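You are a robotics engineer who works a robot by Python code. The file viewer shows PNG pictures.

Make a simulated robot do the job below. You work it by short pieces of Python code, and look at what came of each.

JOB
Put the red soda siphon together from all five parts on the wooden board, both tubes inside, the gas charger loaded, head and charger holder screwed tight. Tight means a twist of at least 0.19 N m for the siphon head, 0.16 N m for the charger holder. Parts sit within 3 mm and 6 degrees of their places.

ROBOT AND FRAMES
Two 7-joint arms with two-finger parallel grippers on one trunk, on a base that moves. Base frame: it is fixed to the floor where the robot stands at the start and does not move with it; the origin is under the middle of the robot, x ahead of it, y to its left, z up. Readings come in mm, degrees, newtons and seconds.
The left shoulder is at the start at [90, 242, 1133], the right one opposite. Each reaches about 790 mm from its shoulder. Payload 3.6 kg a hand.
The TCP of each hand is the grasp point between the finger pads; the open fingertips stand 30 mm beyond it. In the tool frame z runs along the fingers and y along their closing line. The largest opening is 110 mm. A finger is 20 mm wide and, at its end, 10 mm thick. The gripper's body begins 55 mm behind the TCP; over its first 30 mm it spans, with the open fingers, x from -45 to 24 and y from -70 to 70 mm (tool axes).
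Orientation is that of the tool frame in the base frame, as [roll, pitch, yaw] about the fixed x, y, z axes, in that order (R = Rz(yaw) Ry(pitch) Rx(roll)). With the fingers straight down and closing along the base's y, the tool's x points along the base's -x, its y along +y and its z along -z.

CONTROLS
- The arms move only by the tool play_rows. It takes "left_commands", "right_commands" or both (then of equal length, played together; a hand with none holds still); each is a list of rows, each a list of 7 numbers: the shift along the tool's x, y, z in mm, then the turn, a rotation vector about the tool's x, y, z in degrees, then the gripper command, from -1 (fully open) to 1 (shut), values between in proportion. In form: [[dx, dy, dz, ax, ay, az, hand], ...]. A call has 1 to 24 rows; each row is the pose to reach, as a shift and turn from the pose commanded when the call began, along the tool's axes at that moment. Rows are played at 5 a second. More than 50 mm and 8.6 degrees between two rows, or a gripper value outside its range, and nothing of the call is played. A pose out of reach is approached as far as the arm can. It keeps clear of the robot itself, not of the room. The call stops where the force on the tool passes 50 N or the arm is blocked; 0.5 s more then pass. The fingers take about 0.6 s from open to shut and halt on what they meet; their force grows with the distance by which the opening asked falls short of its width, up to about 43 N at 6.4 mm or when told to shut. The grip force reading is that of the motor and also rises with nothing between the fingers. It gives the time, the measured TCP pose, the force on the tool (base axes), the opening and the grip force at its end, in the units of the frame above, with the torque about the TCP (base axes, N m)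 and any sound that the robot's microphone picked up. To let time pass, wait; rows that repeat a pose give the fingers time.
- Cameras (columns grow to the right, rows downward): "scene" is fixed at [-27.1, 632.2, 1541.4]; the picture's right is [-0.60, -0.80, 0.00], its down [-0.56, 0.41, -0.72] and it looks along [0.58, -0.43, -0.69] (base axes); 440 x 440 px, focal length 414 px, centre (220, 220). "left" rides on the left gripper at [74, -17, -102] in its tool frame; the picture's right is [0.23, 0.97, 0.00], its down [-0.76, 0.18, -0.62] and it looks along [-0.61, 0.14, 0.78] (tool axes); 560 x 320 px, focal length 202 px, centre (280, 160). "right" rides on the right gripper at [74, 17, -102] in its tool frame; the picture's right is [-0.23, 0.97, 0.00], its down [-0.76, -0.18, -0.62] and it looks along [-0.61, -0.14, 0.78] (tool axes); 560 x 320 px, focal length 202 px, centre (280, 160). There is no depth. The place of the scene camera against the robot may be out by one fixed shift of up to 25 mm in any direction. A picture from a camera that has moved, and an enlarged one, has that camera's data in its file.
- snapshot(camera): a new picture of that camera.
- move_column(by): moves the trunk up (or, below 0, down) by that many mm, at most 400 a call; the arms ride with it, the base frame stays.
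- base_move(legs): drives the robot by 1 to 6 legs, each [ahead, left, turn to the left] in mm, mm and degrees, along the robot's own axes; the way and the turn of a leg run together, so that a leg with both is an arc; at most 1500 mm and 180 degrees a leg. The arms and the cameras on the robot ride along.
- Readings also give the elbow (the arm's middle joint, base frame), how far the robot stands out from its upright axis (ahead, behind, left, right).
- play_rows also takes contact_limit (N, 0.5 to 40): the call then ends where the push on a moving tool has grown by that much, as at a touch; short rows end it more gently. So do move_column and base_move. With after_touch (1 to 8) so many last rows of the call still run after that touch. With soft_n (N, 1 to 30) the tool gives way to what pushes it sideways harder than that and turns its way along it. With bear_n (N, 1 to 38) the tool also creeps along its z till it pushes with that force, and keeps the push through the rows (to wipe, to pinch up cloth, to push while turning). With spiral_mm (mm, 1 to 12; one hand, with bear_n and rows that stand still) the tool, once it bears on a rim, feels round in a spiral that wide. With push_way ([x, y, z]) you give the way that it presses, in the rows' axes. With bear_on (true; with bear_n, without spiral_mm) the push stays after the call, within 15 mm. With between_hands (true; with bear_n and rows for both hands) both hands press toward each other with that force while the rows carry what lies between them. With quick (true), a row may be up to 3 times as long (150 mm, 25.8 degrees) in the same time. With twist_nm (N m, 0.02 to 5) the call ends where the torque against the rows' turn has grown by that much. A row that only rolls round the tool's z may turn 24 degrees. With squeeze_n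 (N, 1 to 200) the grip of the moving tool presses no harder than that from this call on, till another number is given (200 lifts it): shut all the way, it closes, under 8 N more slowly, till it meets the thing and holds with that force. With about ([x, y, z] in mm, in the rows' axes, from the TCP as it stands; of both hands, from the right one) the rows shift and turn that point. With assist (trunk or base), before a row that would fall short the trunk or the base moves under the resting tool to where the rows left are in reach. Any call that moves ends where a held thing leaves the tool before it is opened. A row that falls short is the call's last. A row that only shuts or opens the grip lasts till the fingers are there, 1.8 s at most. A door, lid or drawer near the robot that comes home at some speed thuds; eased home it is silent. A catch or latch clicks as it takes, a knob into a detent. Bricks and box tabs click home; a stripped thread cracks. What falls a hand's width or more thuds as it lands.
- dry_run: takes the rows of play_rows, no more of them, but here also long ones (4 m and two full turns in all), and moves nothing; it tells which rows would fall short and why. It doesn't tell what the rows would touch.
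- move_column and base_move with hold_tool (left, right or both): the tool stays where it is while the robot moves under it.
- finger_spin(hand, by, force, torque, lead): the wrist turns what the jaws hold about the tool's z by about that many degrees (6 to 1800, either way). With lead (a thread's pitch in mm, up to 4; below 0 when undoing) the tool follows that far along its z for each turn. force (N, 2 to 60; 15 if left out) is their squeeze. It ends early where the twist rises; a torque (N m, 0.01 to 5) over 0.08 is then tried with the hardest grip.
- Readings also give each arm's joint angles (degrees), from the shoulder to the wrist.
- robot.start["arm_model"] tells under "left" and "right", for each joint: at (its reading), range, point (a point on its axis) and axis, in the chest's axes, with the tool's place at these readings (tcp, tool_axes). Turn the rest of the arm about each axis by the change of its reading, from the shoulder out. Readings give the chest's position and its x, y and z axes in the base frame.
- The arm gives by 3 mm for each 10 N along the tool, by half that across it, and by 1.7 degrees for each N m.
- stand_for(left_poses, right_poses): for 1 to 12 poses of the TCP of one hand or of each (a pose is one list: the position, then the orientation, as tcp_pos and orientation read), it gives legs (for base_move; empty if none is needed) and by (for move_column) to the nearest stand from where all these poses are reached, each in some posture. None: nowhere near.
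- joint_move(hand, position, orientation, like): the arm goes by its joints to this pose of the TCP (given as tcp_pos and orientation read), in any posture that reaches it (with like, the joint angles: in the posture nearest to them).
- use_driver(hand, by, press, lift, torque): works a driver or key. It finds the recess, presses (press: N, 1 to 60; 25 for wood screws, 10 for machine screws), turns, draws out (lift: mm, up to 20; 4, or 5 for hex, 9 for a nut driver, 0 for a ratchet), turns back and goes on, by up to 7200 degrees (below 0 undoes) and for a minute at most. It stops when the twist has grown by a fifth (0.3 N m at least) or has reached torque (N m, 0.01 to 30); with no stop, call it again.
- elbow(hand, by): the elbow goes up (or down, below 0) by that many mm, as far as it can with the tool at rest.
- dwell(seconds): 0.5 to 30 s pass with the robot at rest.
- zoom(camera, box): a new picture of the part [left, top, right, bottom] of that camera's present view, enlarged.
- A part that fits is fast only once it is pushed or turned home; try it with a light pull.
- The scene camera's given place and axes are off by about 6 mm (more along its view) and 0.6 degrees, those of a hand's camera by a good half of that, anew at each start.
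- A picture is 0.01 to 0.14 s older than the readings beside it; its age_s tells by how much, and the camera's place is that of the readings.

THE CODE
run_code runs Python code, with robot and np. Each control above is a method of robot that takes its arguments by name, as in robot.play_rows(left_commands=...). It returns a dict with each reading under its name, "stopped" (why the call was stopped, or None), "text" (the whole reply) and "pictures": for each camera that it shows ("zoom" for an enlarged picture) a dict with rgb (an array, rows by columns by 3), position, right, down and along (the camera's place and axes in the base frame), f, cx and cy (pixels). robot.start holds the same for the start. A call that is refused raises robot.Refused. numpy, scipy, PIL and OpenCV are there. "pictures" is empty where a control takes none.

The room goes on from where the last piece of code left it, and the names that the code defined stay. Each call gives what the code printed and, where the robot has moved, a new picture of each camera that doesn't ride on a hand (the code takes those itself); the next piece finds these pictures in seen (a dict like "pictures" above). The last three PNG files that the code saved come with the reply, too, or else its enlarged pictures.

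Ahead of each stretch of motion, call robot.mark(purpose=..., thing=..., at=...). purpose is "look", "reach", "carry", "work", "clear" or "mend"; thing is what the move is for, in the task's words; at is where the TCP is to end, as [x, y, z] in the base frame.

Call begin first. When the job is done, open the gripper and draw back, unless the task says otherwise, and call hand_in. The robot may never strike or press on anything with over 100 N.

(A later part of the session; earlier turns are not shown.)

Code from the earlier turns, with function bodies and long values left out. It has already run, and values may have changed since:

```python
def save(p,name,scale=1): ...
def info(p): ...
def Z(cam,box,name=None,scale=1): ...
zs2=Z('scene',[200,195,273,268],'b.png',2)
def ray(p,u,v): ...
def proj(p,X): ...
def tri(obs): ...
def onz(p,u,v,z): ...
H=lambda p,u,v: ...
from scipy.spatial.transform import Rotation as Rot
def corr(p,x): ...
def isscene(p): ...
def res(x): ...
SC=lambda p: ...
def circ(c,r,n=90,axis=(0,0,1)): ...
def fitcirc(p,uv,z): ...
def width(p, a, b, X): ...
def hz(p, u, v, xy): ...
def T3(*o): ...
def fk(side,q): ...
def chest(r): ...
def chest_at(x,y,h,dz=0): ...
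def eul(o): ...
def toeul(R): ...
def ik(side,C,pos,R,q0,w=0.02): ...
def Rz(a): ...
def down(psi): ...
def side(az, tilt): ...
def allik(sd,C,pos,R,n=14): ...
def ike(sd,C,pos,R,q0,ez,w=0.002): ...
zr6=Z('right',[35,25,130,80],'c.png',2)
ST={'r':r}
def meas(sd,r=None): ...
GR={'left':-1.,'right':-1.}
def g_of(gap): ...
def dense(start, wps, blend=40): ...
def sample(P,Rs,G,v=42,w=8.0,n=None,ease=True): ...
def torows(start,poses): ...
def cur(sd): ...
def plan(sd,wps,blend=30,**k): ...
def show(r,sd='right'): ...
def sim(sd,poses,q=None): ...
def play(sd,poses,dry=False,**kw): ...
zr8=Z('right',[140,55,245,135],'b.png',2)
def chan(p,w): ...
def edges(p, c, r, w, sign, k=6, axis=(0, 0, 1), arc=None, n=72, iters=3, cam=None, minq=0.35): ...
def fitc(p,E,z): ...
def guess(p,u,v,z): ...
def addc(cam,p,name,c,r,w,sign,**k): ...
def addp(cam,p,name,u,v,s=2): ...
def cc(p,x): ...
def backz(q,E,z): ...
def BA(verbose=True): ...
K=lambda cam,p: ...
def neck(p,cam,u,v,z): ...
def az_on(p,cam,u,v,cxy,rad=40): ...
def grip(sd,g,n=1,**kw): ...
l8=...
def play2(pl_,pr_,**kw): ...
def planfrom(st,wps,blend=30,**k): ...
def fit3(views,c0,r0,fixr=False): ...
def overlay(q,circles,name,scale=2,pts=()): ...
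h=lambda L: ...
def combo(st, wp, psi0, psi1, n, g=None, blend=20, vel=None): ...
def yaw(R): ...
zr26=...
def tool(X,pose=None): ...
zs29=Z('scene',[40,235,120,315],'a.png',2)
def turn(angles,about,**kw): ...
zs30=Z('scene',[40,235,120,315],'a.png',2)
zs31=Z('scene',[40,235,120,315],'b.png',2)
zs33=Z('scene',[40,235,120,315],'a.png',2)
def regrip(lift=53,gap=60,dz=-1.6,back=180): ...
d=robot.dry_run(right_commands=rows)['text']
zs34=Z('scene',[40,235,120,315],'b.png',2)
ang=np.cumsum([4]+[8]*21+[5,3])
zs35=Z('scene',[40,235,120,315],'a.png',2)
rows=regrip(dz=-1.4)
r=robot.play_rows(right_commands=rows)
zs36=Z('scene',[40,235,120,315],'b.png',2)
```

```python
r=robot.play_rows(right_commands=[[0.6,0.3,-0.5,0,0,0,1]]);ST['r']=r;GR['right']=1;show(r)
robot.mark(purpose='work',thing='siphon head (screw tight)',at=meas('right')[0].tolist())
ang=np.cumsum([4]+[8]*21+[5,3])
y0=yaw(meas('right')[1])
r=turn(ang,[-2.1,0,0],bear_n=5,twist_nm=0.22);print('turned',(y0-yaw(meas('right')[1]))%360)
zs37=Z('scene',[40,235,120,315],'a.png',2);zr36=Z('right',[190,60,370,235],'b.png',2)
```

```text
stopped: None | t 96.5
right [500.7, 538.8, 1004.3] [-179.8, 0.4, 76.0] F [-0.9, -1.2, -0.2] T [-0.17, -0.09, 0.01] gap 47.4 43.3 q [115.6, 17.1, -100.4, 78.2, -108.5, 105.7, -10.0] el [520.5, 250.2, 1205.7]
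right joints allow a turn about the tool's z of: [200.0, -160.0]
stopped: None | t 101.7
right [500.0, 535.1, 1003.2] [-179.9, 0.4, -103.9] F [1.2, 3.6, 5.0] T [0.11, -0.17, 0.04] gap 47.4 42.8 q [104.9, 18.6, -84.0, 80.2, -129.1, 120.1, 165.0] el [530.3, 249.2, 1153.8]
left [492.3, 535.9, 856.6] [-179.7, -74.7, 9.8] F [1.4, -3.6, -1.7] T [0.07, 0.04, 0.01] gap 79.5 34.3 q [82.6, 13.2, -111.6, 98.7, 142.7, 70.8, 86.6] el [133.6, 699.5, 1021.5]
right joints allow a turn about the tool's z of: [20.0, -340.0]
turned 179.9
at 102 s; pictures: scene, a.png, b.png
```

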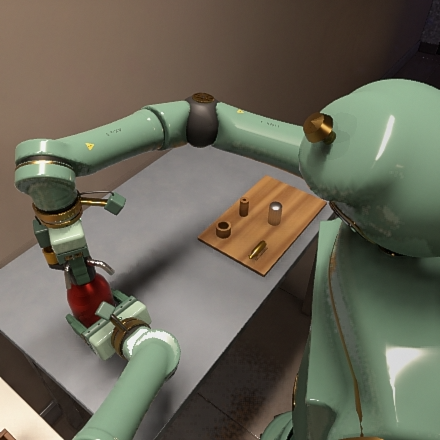

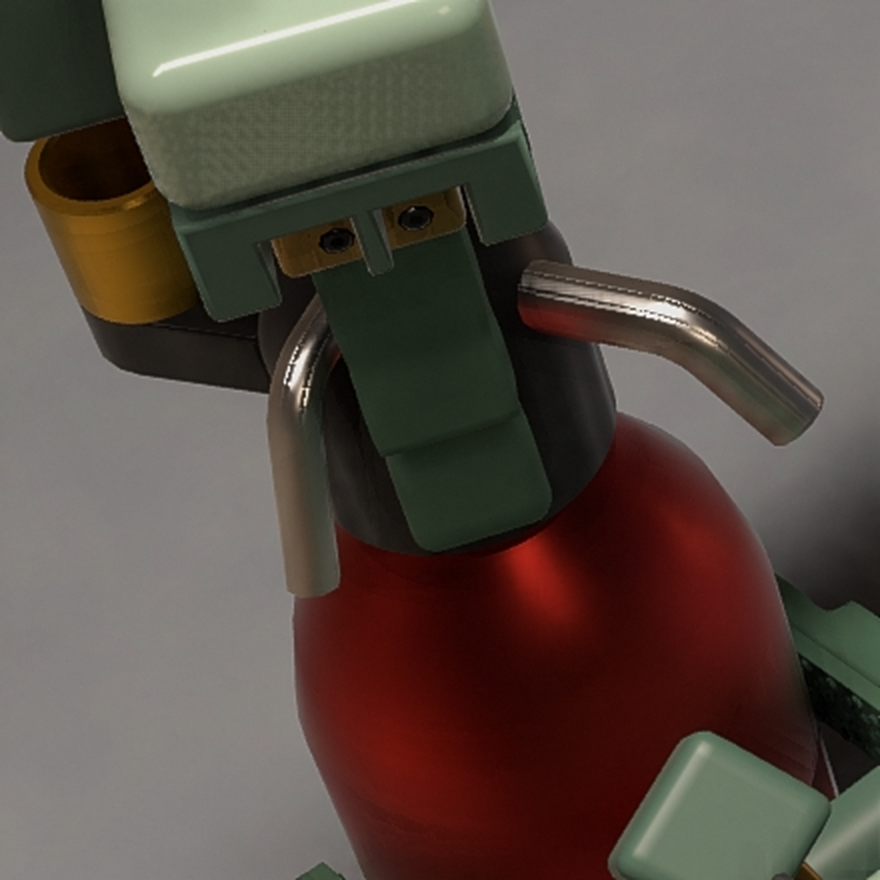

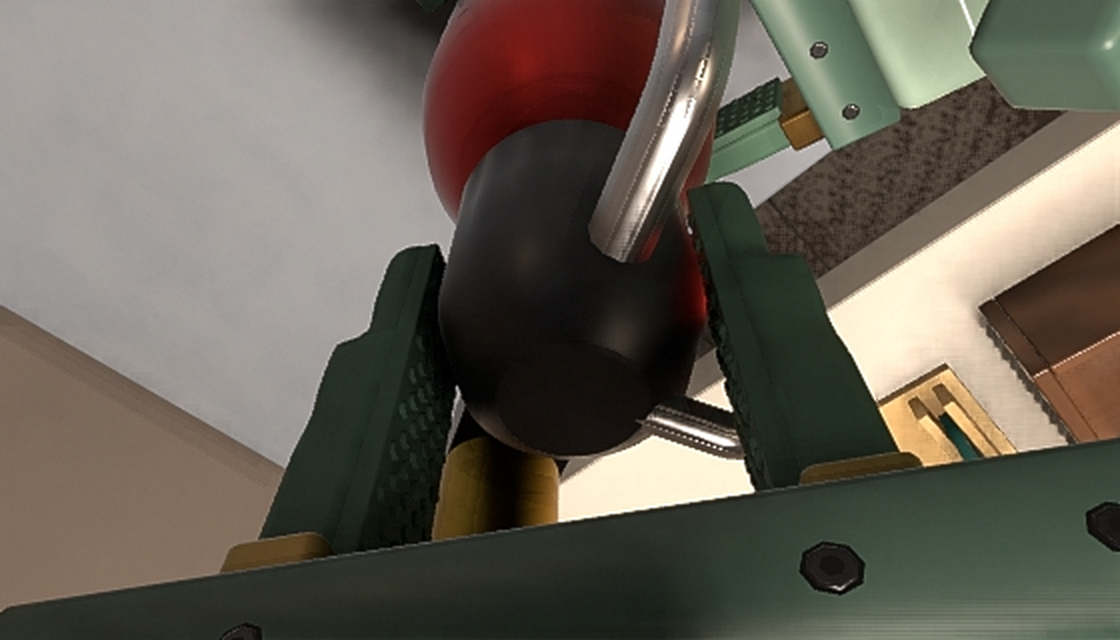

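```python
l9=robot.snapshot(camera='left')['pictures']['left']
a=np.concatenate([np.asarray(l8['rgb'])[100:230,150:420],np.asarray(l9['rgb'])[100:230,150:420]],0);save({'rgb':a},'a.png',3)
def bott(p,pts): return fit3([(K('scene',p),h(pts))],[500,536,960],23.5,True)
for nm,p,uv in [('0',zs29,(440,527)),('321',zs31,(400,539)),('506',zs33,(430,546)),('686',zs35,(470,547)),('866',zs37,(470,553))]: pass
for nm,p,uv in [('321',zs31,(645,197)),('686',zs36,(643,226)),('506',zs34,(92,146)),]:
    pass
im=np.concatenate([np.asarray(p['rgb'])[200:300,120:330] for p in (zs29,zs30,zs33)],1);im2=np.concatenate([np.asarray(p['rgb'])[200:300,120:330] for p in (zs35,zs37,zs37)],1)
im=np.clip((np.concatenate([im,im2],0)/255.)**.6*255,0,255);save({'rgb':im},'b.png',2)
```

```text
at 102 s; pictures: a.png, b.png
```

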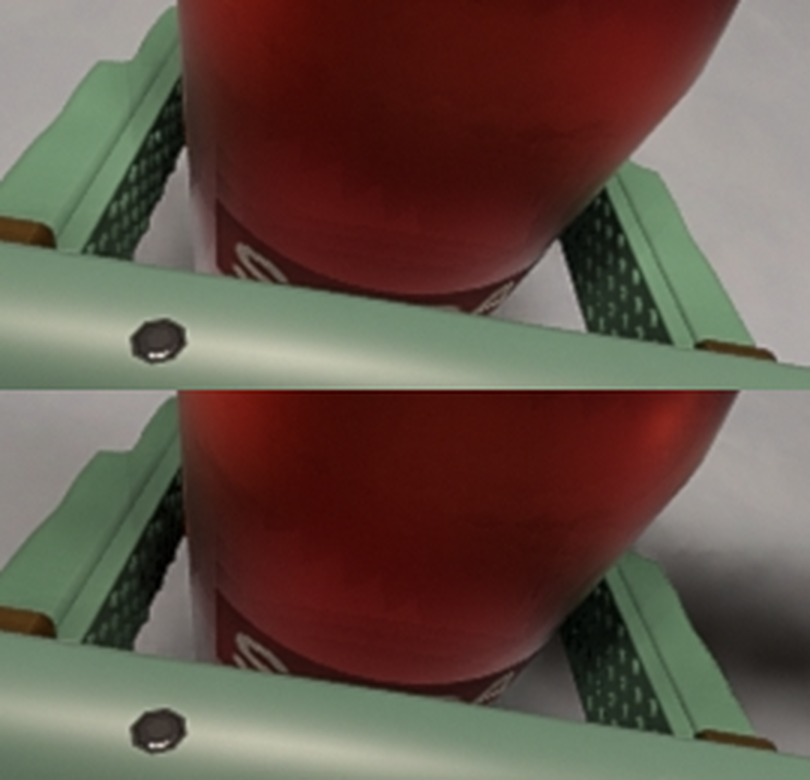

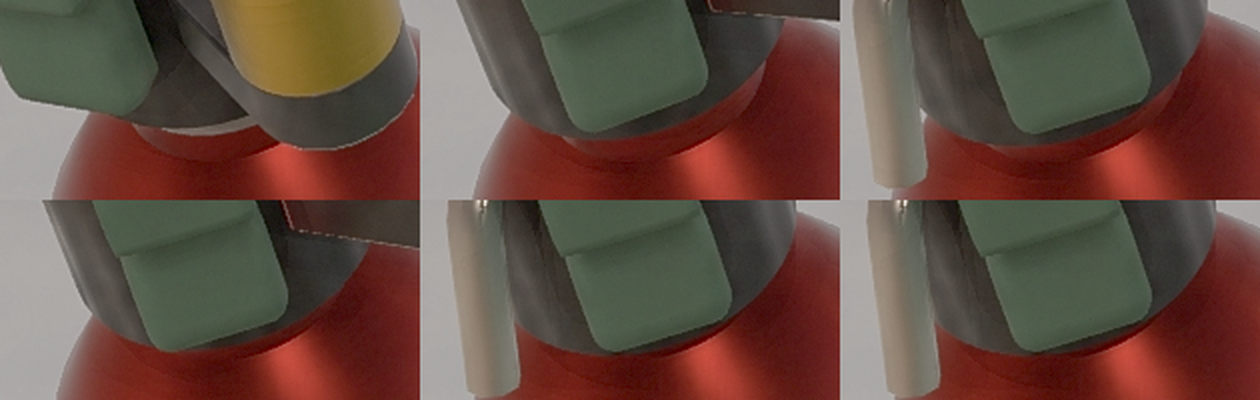

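```python
pr,Rr=meas('right');sh=Rr.T@np.array([0.1,0.3,0])
rows=regrip(dz=-2.0)
for rw in rows[1:]: rw[0]+=float(sh[0]);rw[1]+=float(sh[1])
robot.mark(purpose='work',thing='siphon head (fresh grip for the next half turn)',at=pr.tolist())
r=robot.play_rows(right_commands=rows);ST['r']=r;GR['right']=rows[-1][-1];show(r)
zr37=Z('right',[190,40,370,215],'a.png',2)
q=K('right',zr37);pr,Rr=meas('right')
S0=pr+Rr@[39.6,24.4,-15.4];E=edges(zr37,S0,12.4,(1,0,-1),-1,k=12,cam=q);f=fit3([(q,E)],S0,12.4,True);print(len(E),tool(f[0][:3]),f)
q=K('right',zr26);S1=np.array([455.6,528.8,1072.6]);E=edges(zr26,S1,12.4,(1,0,-1),-1,k=8,cam=q);f0=fit3([(q,E)],S1,12.4,True);print('first grip',tool(f0[0][:3],(np.array([501.4,537.1,1057.5]),eul([-179.9,0.3,-138.2]))))
```

```text
stopped: None | t 105.3
right [499.7, 535.4, 1002.2] [-179.9, 0.3, 75.7] F [0.1, -0.4, 0.2] T [-0.01, 0.01, -0.01] gap 60.4 0.0 q [116.2, 17.8, -101.6, 79.8, -107.1, 104.0, -8.2] el [521.0, 245.8, 1205.2]
right joints allow a turn about the tool's z of: [200.0, -160.0]
58 [ 37.8  23.7 -17.4] (array([ 532.1,  566.2, 1019.4,   12.4]), 0.14)
first grip [ 37.2  24.8 -10.7]
at 105 s; pictures: scene, a.png
```

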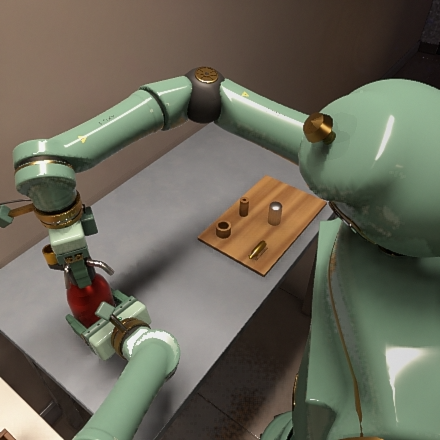

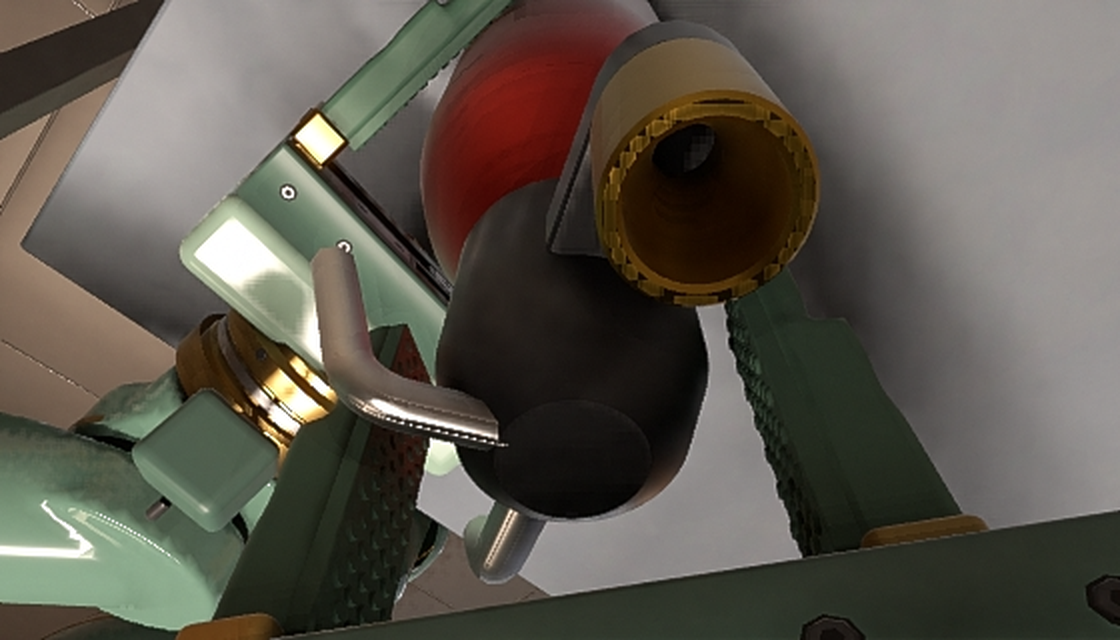

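```python
r=robot.play_rows(right_commands=[[-1.1,0.5,-1.5,0,0,0,1]]);ST['r']=r;GR['right']=1;show(r)
robot.mark(purpose='work',thing='siphon head (screw tight)',at=meas('right')[0].tolist())
ang=np.cumsum([4]+[8]*21+[5,3])
y0=yaw(meas('right')[1])
r=turn(ang,[2.0,0,0],bear_n=5,twist_nm=0.22);print('turned',(y0-yaw(meas('right')[1]))%360)
zs38=Z('scene',[40,235,120,315],'a.png',2);zr38=Z('right',[190,40,370,215],'b.png',2)
```

```text
stopped: None | t 106.9
right [499.2, 533.6, 1003.1] [-179.7, 0.1, 75.8] F [0.2, 2.5, -2.2] T [0.14, -0.07, -0.06] gap 47.5 42.6 q [116.4, 18.3, -101.4, 80.4, -107.2, 103.8, -8.0] el [523.1, 244.5, 1204.1]
right joints allow a turn about the tool's z of: [200.0, -160.0]
stopped: None | t 112.1
right [500.4, 538.0, 1002.0] [-179.6, 0.5, -104.4] F [1.7, 3.6, 6.8] T [0.14, -0.11, 0.06] gap 47.5 42.8 q [106.1, 18.2, -86.1, 79.6, -126.8, 117.9, 166.4] el [529.5, 251.1, 1160.4]
left [492.1, 535.6, 856.7] [-179.1, -74.9, 9.2] F [0.0, -2.2, -1.7] T [0.18, 0.01, -0.05] gap 79.5 34.5 q [82.6, 13.2, -111.6, 98.7, 142.5, 70.9, 86.5] el [131.8, 696.5, 1023.6]
right joints allow a turn about the tool's z of: [20.0, -340.0]
turned 180.2
at 112 s; pictures: scene, a.png, b.png
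```

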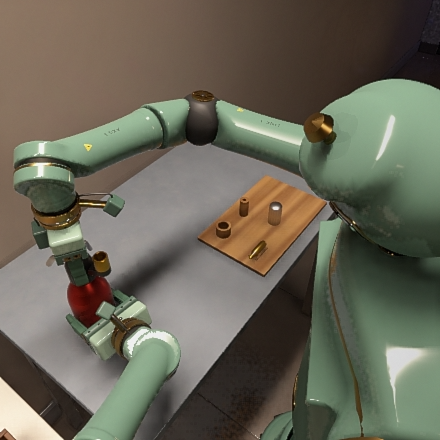

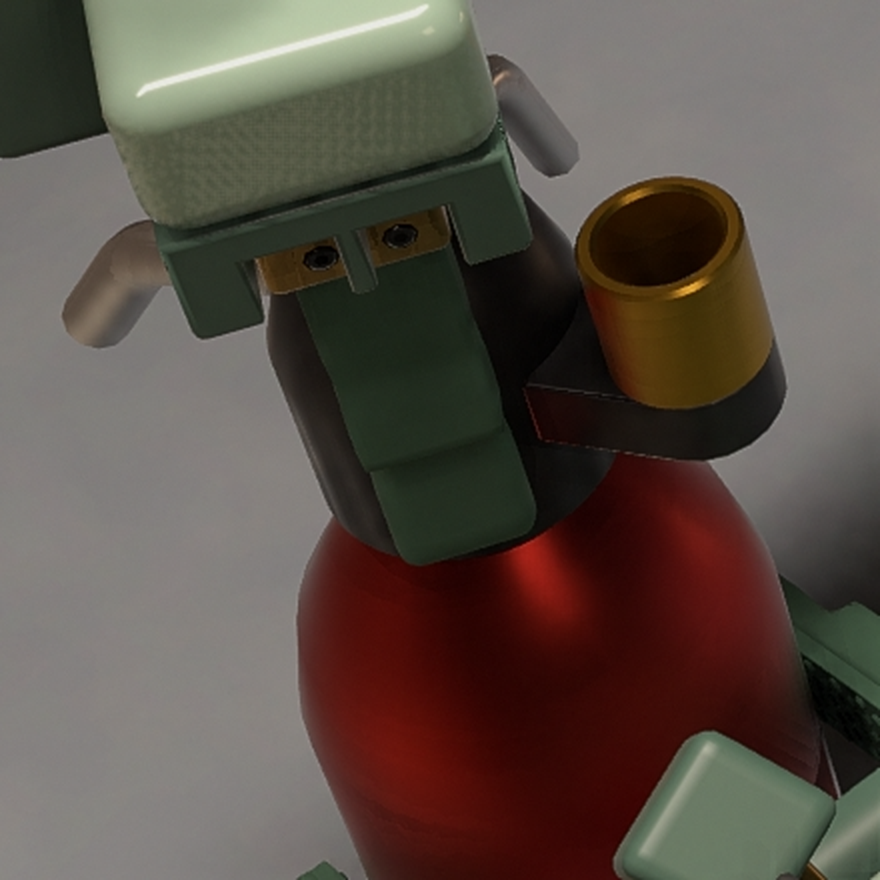

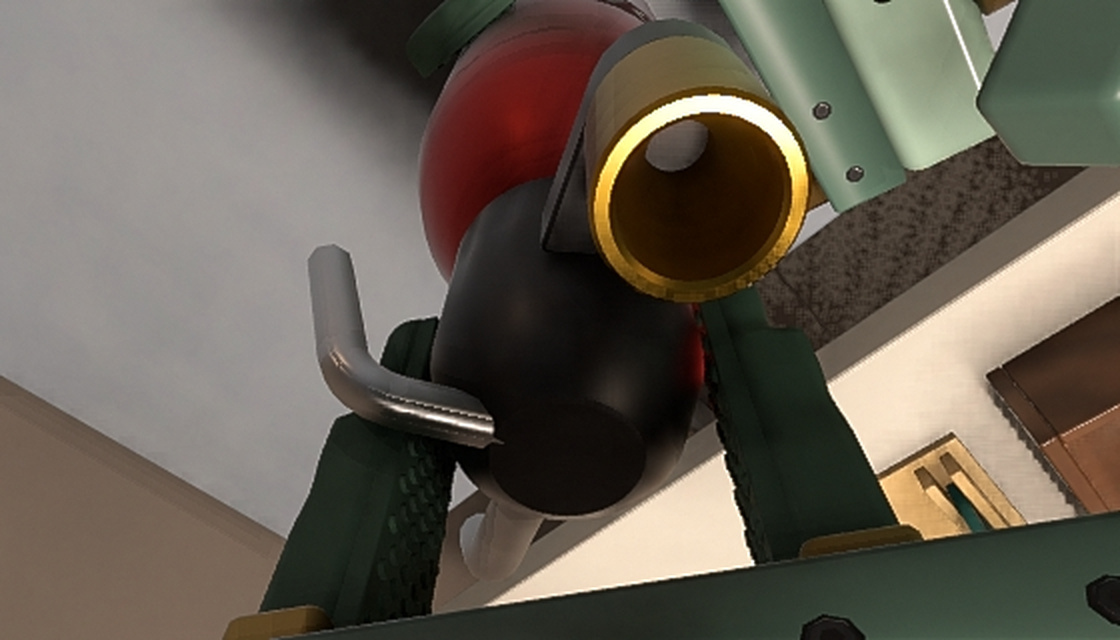

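```python
def cycle(ab,shift=(0,0,0),dz=-2.6,twist=0.22,step=8):
    pr,Rr=meas('right');sh=Rr.T@np.array(shift,float)
    rows=regrip(dz=dz)
    for rw in rows[1:]: rw[0]+=float(sh[0]);rw[1]+=float(sh[1])
    rows.append(rows[-1][:6]+[1])
    robot.mark(purpose='work',thing='siphon head (fresh grip for the next half turn)',at=pr.tolist())
    r=robot.play_rows(right_commands=rows);ST['r']=r;GR['right']=1;show(r)
    if r['stopped'] or not 46<r['right_finger_gap']<48.5: return r
    robot.mark(purpose='work',thing='siphon head (screw tight)',at=meas('right')[0].tolist())
    ang=np.cumsum([4]+[8]*21+[5,3]);y0=yaw(meas('right')[1])
    r=turn(ang,[ab,0,0],bear_n=5,twist_nm=twist);print('turned',(y0-yaw(meas('right')[1]))%360);return r
r=cycle(-2.2,shift=(0.3,1.3,0))
zs39=Z('scene',[40,235,120,315],'a.png',2);zr39=Z('right',[190,60,370,235],'b.png',2)
```

```text
stopped: None | t 117.1
right [500.7, 538.0, 1001.7] [-180.0, 0.3, 75.6] F [0.5, -1.1, 1.6] T [-0.04, -0.12, -0.01] gap 47.5 42.8 q [116.7, 17.0, -102.6, 78.6, -106.2, 103.2, -8.5] el [518.2, 248.7, 1209.7]
right joints allow a turn about the tool's z of: [200.0, -160.0]
stopped: stopped in row 15 (right hand): the torque grew by the amount asked; the commanded pose is now the measured one | t 120.4
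right [501.3, 535.8, 1000.4] [-179.8, 0.4, -21.2] F [0.2, 1.6, 0.5] T [0.09, -0.01, -0.35] gap 47.5 42.7 q [112.2, 18.5, -95.7, 79.6, -114.2, 108.6, 87.0] el [528.7, 245.4, 1187.9]
left [492.4, 536.1, 856.7] [-179.2, -74.6, 9.5] F [-0.3, -1.1, -2.3] T [0.07, -0.07, 0.33] gap 79.5 34.5 q [82.7, 13.1, -111.6, 98.8, 142.9, 71.2, 86.2] el [130.6, 699.0, 1022.2]
right joints allow a turn about the tool's z of: [90.0, -260.0]
stopped in row 15 (right hand): the torque grew by the amount asked; the commanded pose is now the measured one
turned 96.80000000000001
at 120 s; pictures: scene, a.png, b.png
```

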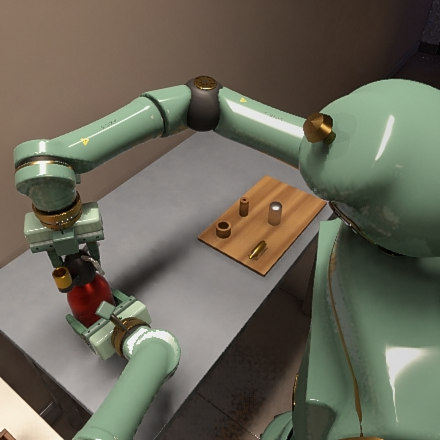

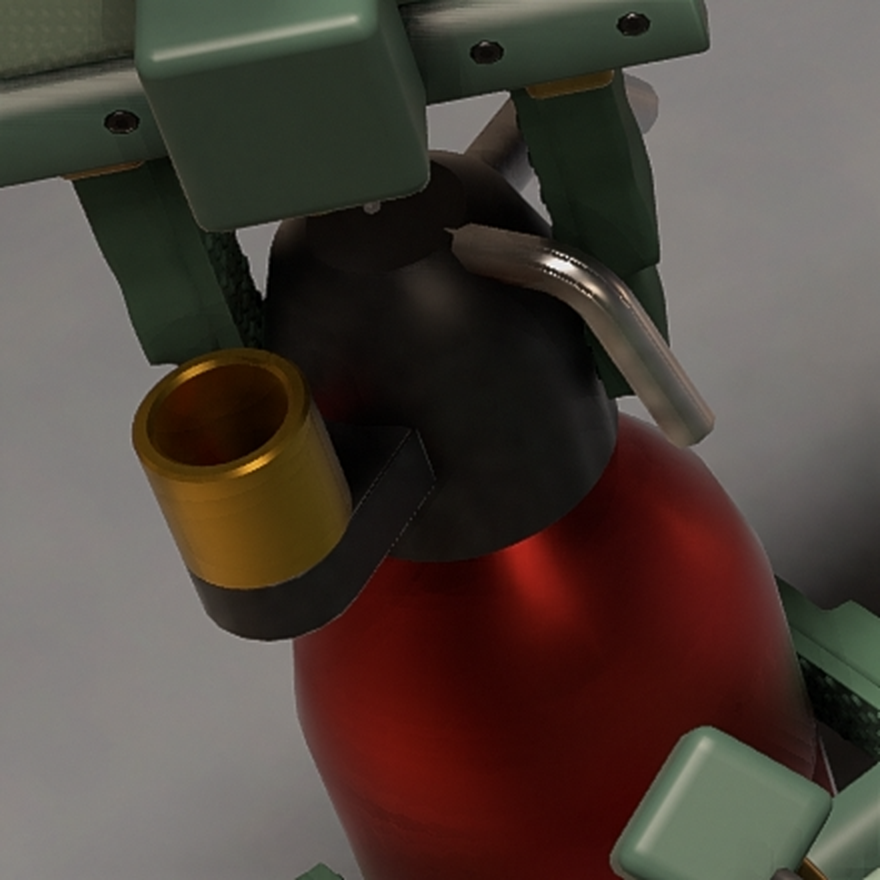

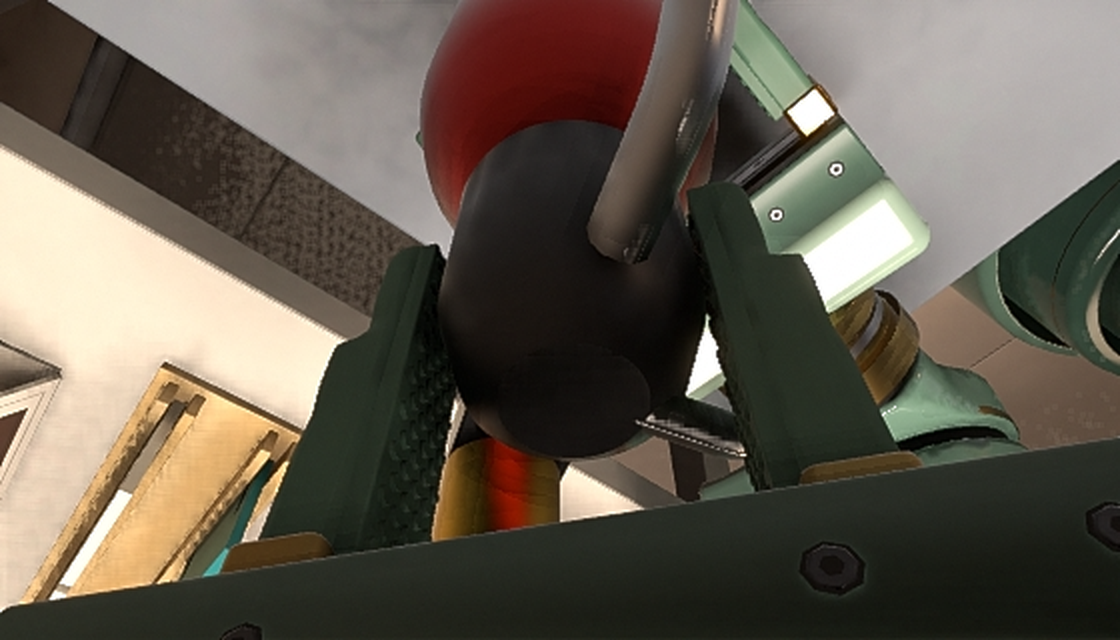

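```python
def nudge(a,ab,n=3):
    rows=[[0,0,0,0,0,a*(i+1)/n,1] for i in range(n)]+[[0,0,0,0,0,a,1]]*2
    r=robot.play_rows(right_commands=rows,about=[ab,0,0]);ST['r']=r
    print('yaw',round(yaw(meas('right')[1]),1),'Tz right',r['right_ft_torque'],'left',r['left_ft_torque'],'F',r['right_wrist_force'],r['stopped'],[l for l in r['text'].split('\n') if 'sound' in l or 'hear' in l]);return r
r=nudge(3.0,-2.2)
```

```text
yaw 157.2 Tz right [0.01, 0.04, 0.45] left [0.04, -0.05, -0.42] F [0.7, 0.1, -1.0] None []
at 121 s; pictures: scene
```

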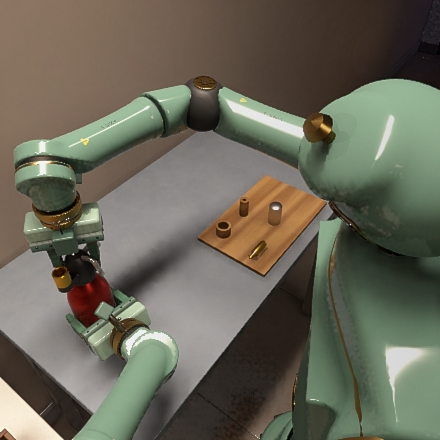

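```python
robot.mark(purpose='clear',thing='siphon head',at=meas('right')[0].tolist())
r=grip('right',g_of(60));show(r,'left')
zs40=Z('scene',[40,250,100,310],'a.png',2)
A8,A6,AS=K('right',zr8),K('right',zr6),K('scene',zs2)
print('tip',T3((A6,700,474),(A8,545,173),(AS,603,759)))
print('rail near, top outer corners',T3((A6,631,371),(A8,513,251),(AS,683,779)),'bottom',T3((A6,642,367),(AS,683,787)))
print('rail near, inner top',T3((A6,639,395),(AS,667,772)),'rear',T3((A6,302,311),(AS,817,631)))
print('rail far, top outer',T3((A6,684,519),(A8,664,214),(AS,583,728)),'rear',onz(A8,800/2,524/2,794.5))
print('rear end',onz(A8,732/2,590/2,801),onz(A6,249/2,382/2,801),onz(AS,783/2,556/2,801))
print('dia',width(A8,(590,400),(705,352),[458,145,801]))
```

```text
stopped: None | t 122.3
right [501.3, 536.1, 1000.1] [-179.9, 0.3, -23.8] F [-0.2, 0.0, 0.7] T [0.01, 0.02, 0.0] gap 60.3 0.0 q [112.0, 18.4, -95.5, 79.4, -114.5, 108.9, 89.4] el [525.2, 247.2, 1188.4]
right joints allow a turn about the tool's z of: [100.0, -260.0]
stopped: None | t 122.3
left [492.4, 536.3, 856.5] [180.0, -74.8, 9.7] F [-0.6, 0.5, -1.7] T [-0.02, -0.04, 0.02] gap 79.5 34.6 q [82.7, 13.4, -111.5, 98.7, 142.9, 70.1, 86.8] el [130.7, 698.5, 1024.4]
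right joints allow a turn about the tool's z of: [100.0, -260.0]
tip (array([450.1, 176.4, 800.8]), [0.3, 0.2, 0.3])
rail near, top outer corners (array([440.6, 163.2, 794.6]), [0.3, 0.2, 0.4]) bottom (array([436.8, 167.3, 798.4]), [0.2, 0.2])
rail near, inner top (array([438.8, 170.2, 803.4]), [0.0, 0.0]) rear (array([451. , 119.7, 799.9]), [0.1, 0.1])
rail far, top outer (array([463.1, 169.9, 794.6]), [0.3, 0.3, 0.5]) rear [476.6 121.9 794.5]
rear end [466.2 112.9 801. ] [467. 111. 801.] [469.8 112.1 801. ]
dia 17.891704264372326
at 122 s; pictures: scene, a.png
```

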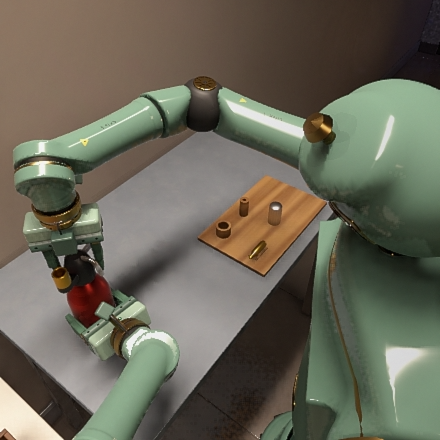

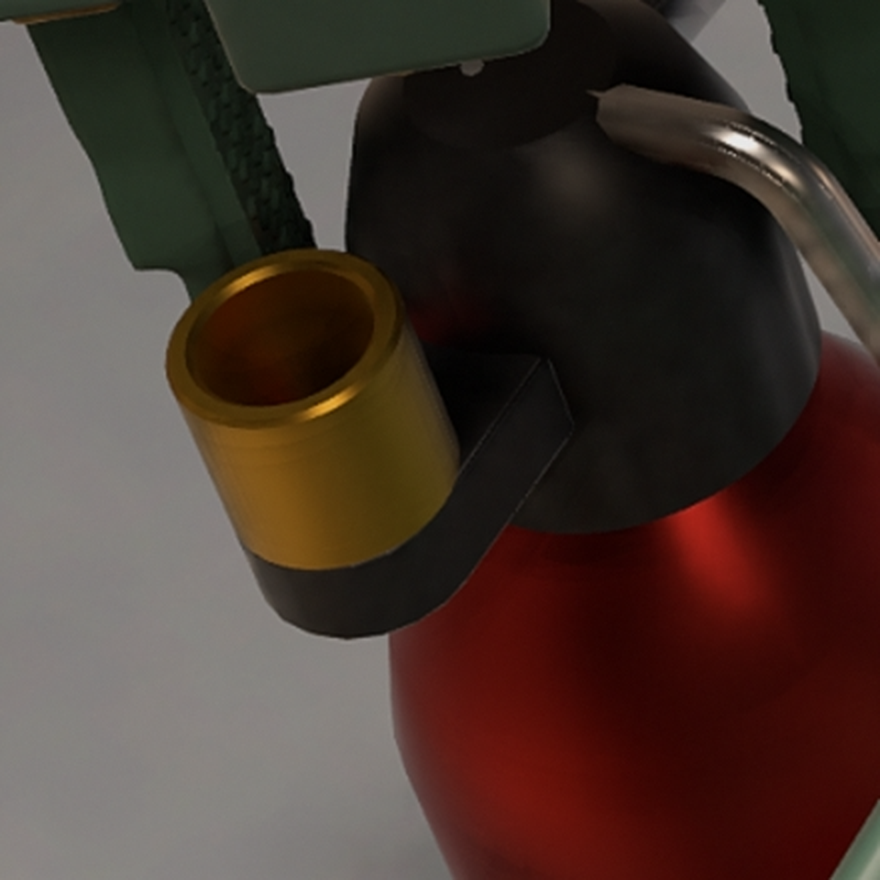

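```python
qs=K('scene',zs40)
for z in (1014,1016,1018):
    c=fitcirc(qs,[(186,360),(205,310),(260,272),(315,262),(360,280),(375,315),(350,368),(300,400),(250,407),(205,395)],z);print(z,c,np.linalg.norm(c[:2]-[500,536.3]),np.degrees(np.arctan2(c[1]-536.3,c[0]-500)))
AZ=105.7;wv=np.array([np.cos(np.radians(AZ)),np.sin(np.radians(AZ)),0]);uv_=np.array([wv[1],-wv[0],0])
def tilt(psi,b): return down(psi)@Rot.from_euler('y',b,degrees=True).as_matrix()
RC=tilt(AZ-180,20);print(RC.round(2))
TIP=np.array([450.1,176.4,800.8]);tc=TIP-55*wv+[0,0,27.1];print(tc)
pr,Rr=meas('right')
lift=[(pr+[0,0,z],Rr,g_of(60)) for z in (14,38)]
ps=lift+planfrom(lift[-1],[(pr+[0,-3,62],down(160),g_of(58)),([490,330,1010],down(-135),g_of(44)),(tc+[0,0,50],RC,g_of(34))],blend=12,w=8.2)
print(len(ps));play('right',ps,dry=True);q=sim('right',ps)
RI=tilt(AZ-180,70+20-20)
st=(tc,RC,1);SK=np.array([475,572,1016.])
ps2=planfrom(st,[(tc+[0,0,60],RC),([470,350,1040],tilt(AZ-180,45)),(SK+[0,0,90]-27*wv,tilt(AZ-180,70)),(SK+[0,0,33]-27*wv,tilt(AZ-180,70))],blend=15)
print(len(ps2));q=sim('right',[st]+ps2,q)
```

```text
1014 [478.5 571.7  10.2] 41.40777598358406 121.20081861085079
1016 [476.7 571.9  10.1] 42.57486285106836 123.23835924225213
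1018 [474.8 572.1  10.1] 43.79288348253135 125.16488552192992
[[-0.2  1.  -0.1]
 [ 0.9  0.3  0.3]
 [ 0.3  0.  -0.9]]
[465.  123.5 827.9]
20
20 rows: right hand would fall short: row 16, 17, 18, 19, 20 (row 16: joint 4 at its end (1 is at the shoulder); short by 29.0 mm and 7.0 degrees; another posture of the arm reaches the last pose; with assist the robot looks for a place from which the rows are in reach)
0 [ 501.  536. 1014.] [ 113.   18.  -95.   79. -114.  110.   89.] 0.0 [ 526.  247. 1195.]
3 [ 500.  508. 1056.] [ 119.   23.  -96.   84. -111.  114.   76.] 0.0 [ 530.  221. 1223.]
6 [ 496.  432. 1036.] [ 120.   36.  -97.  104. -110.  110.   59.] 0.0 [ 552.  149. 1216.]
9 [ 492.  357. 1017.] [ 122.   50. -100.  119. -110.  108.   38.] 0.0 [ 555.   75. 1206.]
12 [484. 280. 978.] [ 121.   69. -104.  136. -115.  100.   16.] 0.0 [ 535.  -21. 1174.]
15 [474. 202. 928.] [ 118.   94. -112.  144. -120.   90.  -19.] 8.4 [ 460. -126. 1125.]
16 [471. 176. 911.] [ 118.  103. -115.  144. -119.   87.  -34.] 10.1 [ 422. -154. 1109.]
17 [468. 150. 895.] [ 115.  112. -116.  144. -119.   84.  -50.] 5.5 [ 381. -176. 1099.]
18 [466. 131. 883.] [ 113.  117. -117.  144. -118.   82.  -60.] 0.0 [ 353. -187. 1097.]
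19 [465. 123. 878.] [ 112.  119. -117.  143. -117.   81.  -65.] 0.0 [ 344. -190. 1097.]
16
0 [465. 123. 828.] [ 112.  116. -129.  139. -121.   70.  -62.] 0.0 [ 357. -185. 1093.]
3 [466. 161. 913.] [ 117.  114. -114.  144. -111.   83.  -60.] 1.4 [ 372. -179. 1094.]
4 [467. 194. 936.] [ 122.  108. -115.  144. -107.   80.  -54.] 1.4 [ 401. -166. 1097.]
6 [468. 261. 980.] [ 127.   95. -114.  142.  -97.   70.  -41.] 0.0 [ 455. -130. 1121.]
9 [ 471.  363. 1045.] [ 127.   77. -109.  134.  -86.   52.  -26.] 0.0 [ 515.  -59. 1168.]
12 [ 478.  478. 1083.] [ 119.   59. -103.  121.  -80.   30.  -18.] 0.0 [ 551.   29. 1183.]
15 [ 482.  546. 1061.] [ 109.   49. -100.  112.  -79.   16.  -17.] 0.0 [ 564.   88. 1157.]
16 [ 482.  546. 1049.] [ 107.   49. -101.  112.  -79.   15.  -18.] 0.0 [ 564.   89. 1151.]
at 122 s; pictures: scene
```

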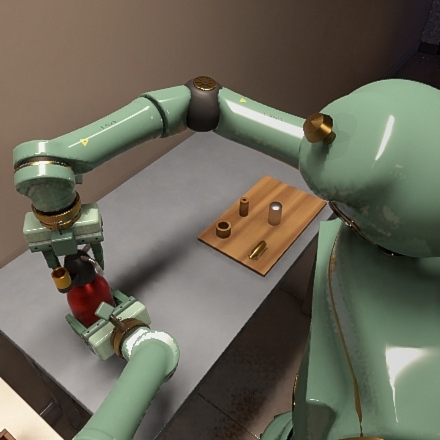

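```python
RC=tilt(AZ-180,22)
tc=TIP-55*wv;tc[2]=795.8+30.5*np.cos(np.radians(22))+10*np.sin(np.radians(22));tc-=1.2*wv;print(tc)
ps=lift+planfrom(lift[-1],[(pr+[0,-3,62],down(160),g_of(58)),([545,290,965],down(-120),g_of(44)),(tc+[28,32,42],tilt(AZ-183,18),g_of(34)),(tc+[0,0,24],RC,g_of(34))],blend=12,w=8.2)
print(len(ps));d=play('right',ps,dry=True);q=sim('right',ps)
RI=tilt(-105,68);SK=np.array([476,572,1016.]);fw=np.array([np.cos(np.radians(75)),np.sin(np.radians(75)),0])
st=(tc,RC,1)
ps2=planfrom(st,[(tc+[0,0,24],RC),(tc+[45,60,60],RC),([510,350,1010],tilt(-90,45)),(SK+[0,0,85]-40*fw,RI),(SK+[0,0,33]-27*fw,RI)],blend=12)
print(len(ps2));q=sim('right',[st]+ps2,q)
```

```text
[465.3 122.3 827.8]
21
21 rows: every row is in reach
0 [ 501.  536. 1014.] [ 113.   18.  -95.   79. -114.  110.   89.] 0.0 [ 526.  247. 1195.]
3 [ 506.  509. 1052.] [ 119.   23.  -96.   83. -111.  113.   75.] 0.0 [ 531.  222. 1221.]
6 [ 519.  437. 1024.] [ 119.   36.  -98.  100. -111.  109.   56.] 0.0 [ 553.  150. 1209.]
9 [532. 364. 995.] [ 119.   50. -103.  112. -112.  105.   32.] 0.0 [ 557.   77. 1196.]
12 [544. 292. 966.] [ 121.   64. -109.  121. -115.  102.    5.] 0.0 [ 544.    4. 1179.]
15 [519. 222. 917.] [ 118.   85. -114.  135. -120.   89.  -17.] 0.0 [ 492.  -94. 1137.]
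18 [490. 151. 868.] [ 111.  108. -119.  139. -118.   75.  -54.] 0.0 [ 395. -170. 1107.]
20 [465. 122. 852.] [ 108.  117. -121.  140. -115.   71.  -65.] 0.0 [ 347. -189. 1105.]
16
0 [465. 122. 828.] [ 108.  115. -127.  138. -117.   66.  -63.] 0.0 [ 356. -186. 1102.]
3 [507. 179. 886.] [ 114.  103. -117.  135. -111.   74.  -56.] 0.0 [ 421. -155. 1110.]
6 [510. 273. 954.] [ 121.   92. -114.  137. -103.   62.  -31.] 0.0 [ 469. -118. 1128.]
9 [ 505.  370. 1020.] [ 122.   77. -109.  137. -111.   48.    3.] 0.0 [ 516.  -59. 1158.]
12 [ 480.  472. 1071.] [ 115.   57.  -98.  135. -145.   52.   45.] 0.0 [ 555.   40. 1174.]
14 [ 467.  537. 1087.] [ 106.   44.  -90.  129. -164.   63.   55.] 1.2 [ 565.  115. 1155.]
15 [ 468.  543. 1060.] [  98.   44.  -85.  127. -164.   62.   49.] 11.7 [ 565.  118. 1121.]
16 [ 469.  546. 1049.] [  94.   43.  -82.  126. -164.   62.   47.] 15.8 [ 564.  118. 1106.]
at 122 s; pictures: scene
```

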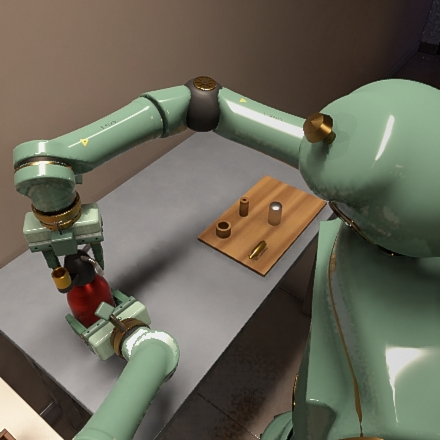

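```python
lift=[(pr+[0,0,z],Rr,g_of(60)) for z in (16,44)]
ps=lift+planfrom(lift[-1],[(pr+[0,-3,70],down(160),g_of(58)),([545,290,965],down(-120),g_of(44)),(tc+[28,32,42],tilt(AZ-183,18),g_of(34)),(tc+[0,0,24],RC,g_of(34))],blend=12,w=8.2)
print([p.round(0).tolist() for p,_,_ in ps[:6]])
d=play('right',ps,dry=True)
if 'every row' in d['text']:
    robot.mark(purpose='reach',thing='gas charger',at=(tc+[0,0,24]).tolist())
    r=play('right',ps)
    zr40=Z('right',[225,60,345,190],'a.png',2);zs41=Z('scene',[225,215,290,280],'b.png',2);zs42=Z('scene',[30,235,120,325],'c.png',2)
```

```text
[[501.0, 536.0, 1016.0], [501.0, 536.0, 1044.0], [502.0, 532.0, 1065.0], [506.0, 510.0, 1060.0], [510.0, 486.0, 1050.0], [514.0, 461.0, 1039.0]]
21 rows: every row is in reach
stopped: None | t 127.5
right [465.6, 121.5, 852.4] [179.8, -21.7, 105.6] F [-0.6, 0.1, 0.1] T [-0.01, 0.01, 0.0] gap 34.0 0.0 q [109.5, 117.7, -121.5, 139.9, -116.0, 72.4, -65.5] el [344.3, -190.5, 1101.8]
right joints allow a turn about the tool's z of: [270.0, -110.0]
at 128 s; pictures: scene, a.png, b.png, c.png
```

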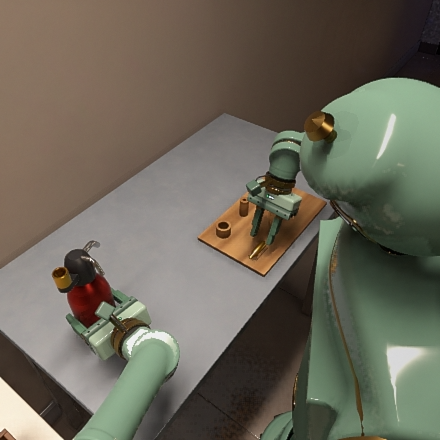

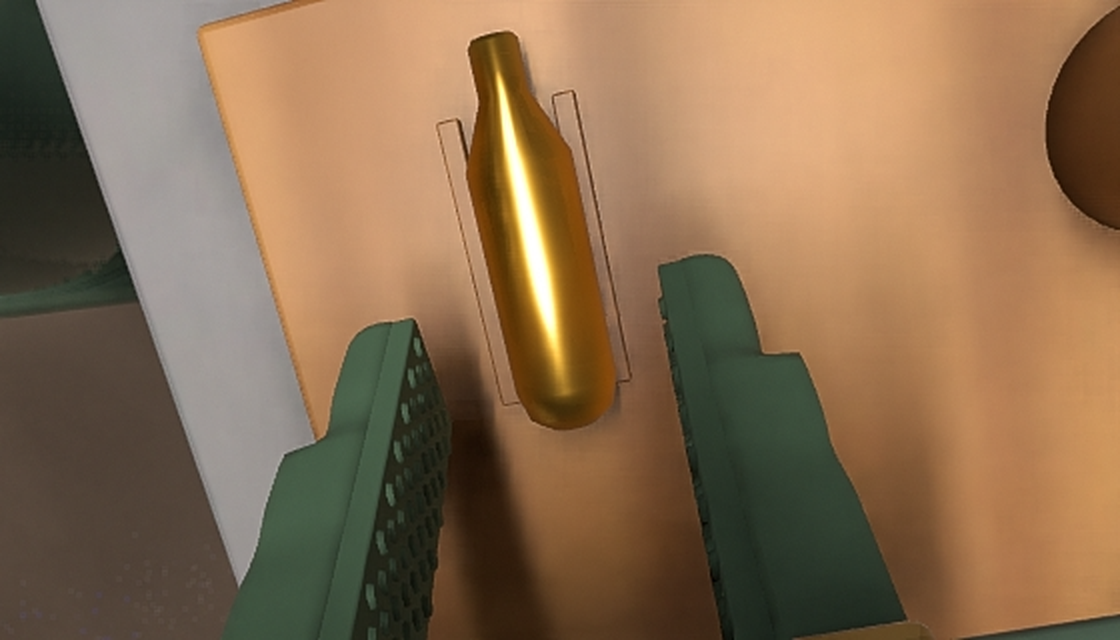

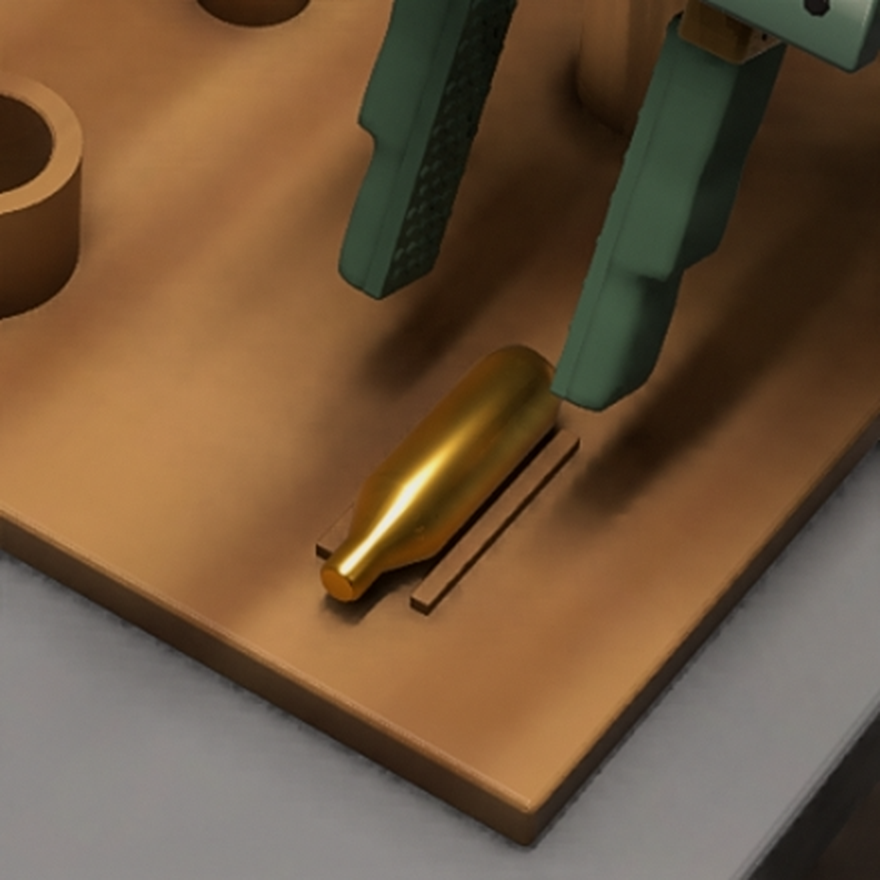

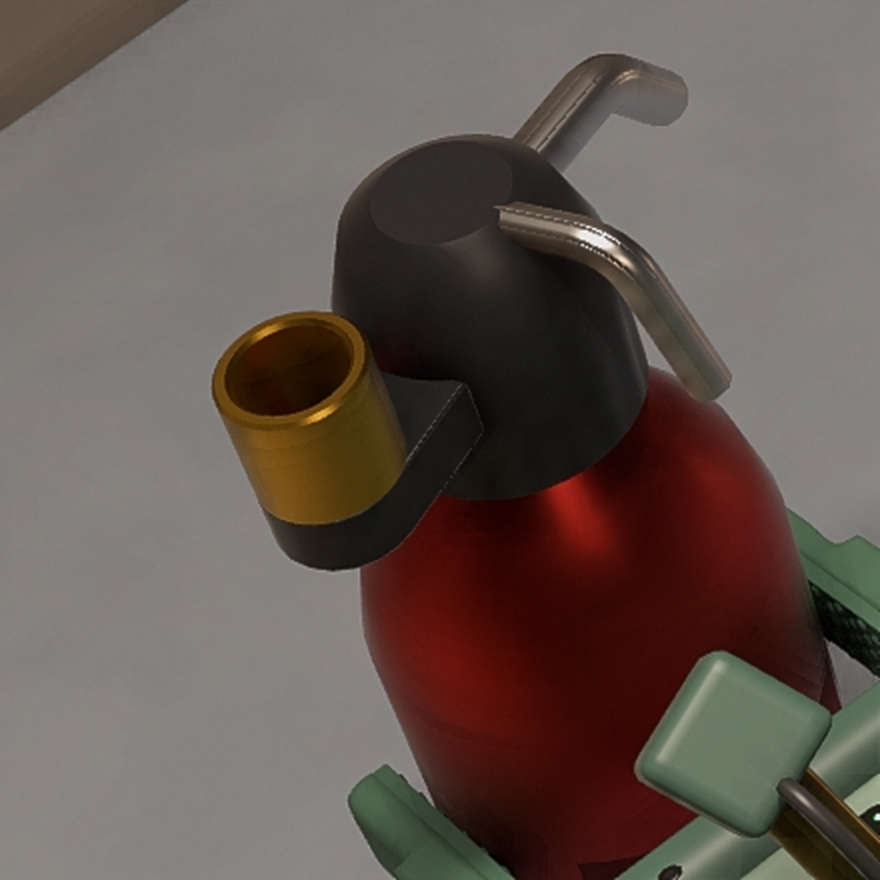

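```python
q=K('right',zr40);qs=K('scene',zs41);pr,Rr=meas('right')
P=lambda u,v,z=800.8:onz(q,u/2,v/2,z)
a=(P(469,48)+P(518,36))/2;b=(P(469,178)+P(572,152))/2;c=(P(517,390)+P(614,370))/2;e=P(567,428)
print(a,b,c,e,'az',np.degrees(np.arctan2(*(a-c)[1::-1])),'len',(a-e)@wv)
print('rail corner',T3((q,437,124),(qs,426,604)),T3((q,574,91),(qs,317,545)))
lat=(c-pr)@uv_;print('lateral',lat,'rear rel TCP',(e-pr)@wv)
tc2=pr+lat*uv_+((e-pr)@wv+9)*wv;tc2[2]=827.8;print(tc2)
robot.mark(purpose='reach',thing='gas charger',at=tc2.tolist())
ps=[(np.r_[pr[:2]+(tc2-pr)[:2]*t,z],RC,g_of(gp)) for t,z,gp in [(.6,846,32),(1,838,30),(1,831,30),(1,827.8,30)]]
r=play('right',ps)
zr41=Z('right',[225,60,345,190],'a.png',2);zs43=Z('scene',[225,215,290,280],'b.png',2)
```

```text
[451.  174.7 800.8] [456.1 156.5 800.8] [465.7 121.5 800.8] [466.6 113.1 800.8] az 105.49511448164459 len 63.56191915087022
rail corner (array([441.4, 162.8, 793.8]), [0.6, 0.6]) (array([464., 169., 793.]), [0.4, 0.4])
lateral 0.12236370175389781 rear rel TCP -8.39666744601264
[465.6 122.1 827.8]
stopped: None | t 128.8
right [467.3, 122.9, 826.8] [-179.9, -22.1, 106.0] F [0.2, -0.6, -0.2] T [-0.03, -0.02, 0.01] gap 29.9 0.1 q [109.2, 115.2, -127.3, 137.2, -116.6, 66.2, -64.3] el [355.6, -186.6, 1099.6]
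right joints allow a turn about the tool's z of: [270.0, -110.0]
at 129 s; pictures: scene, a.png, b.png
```

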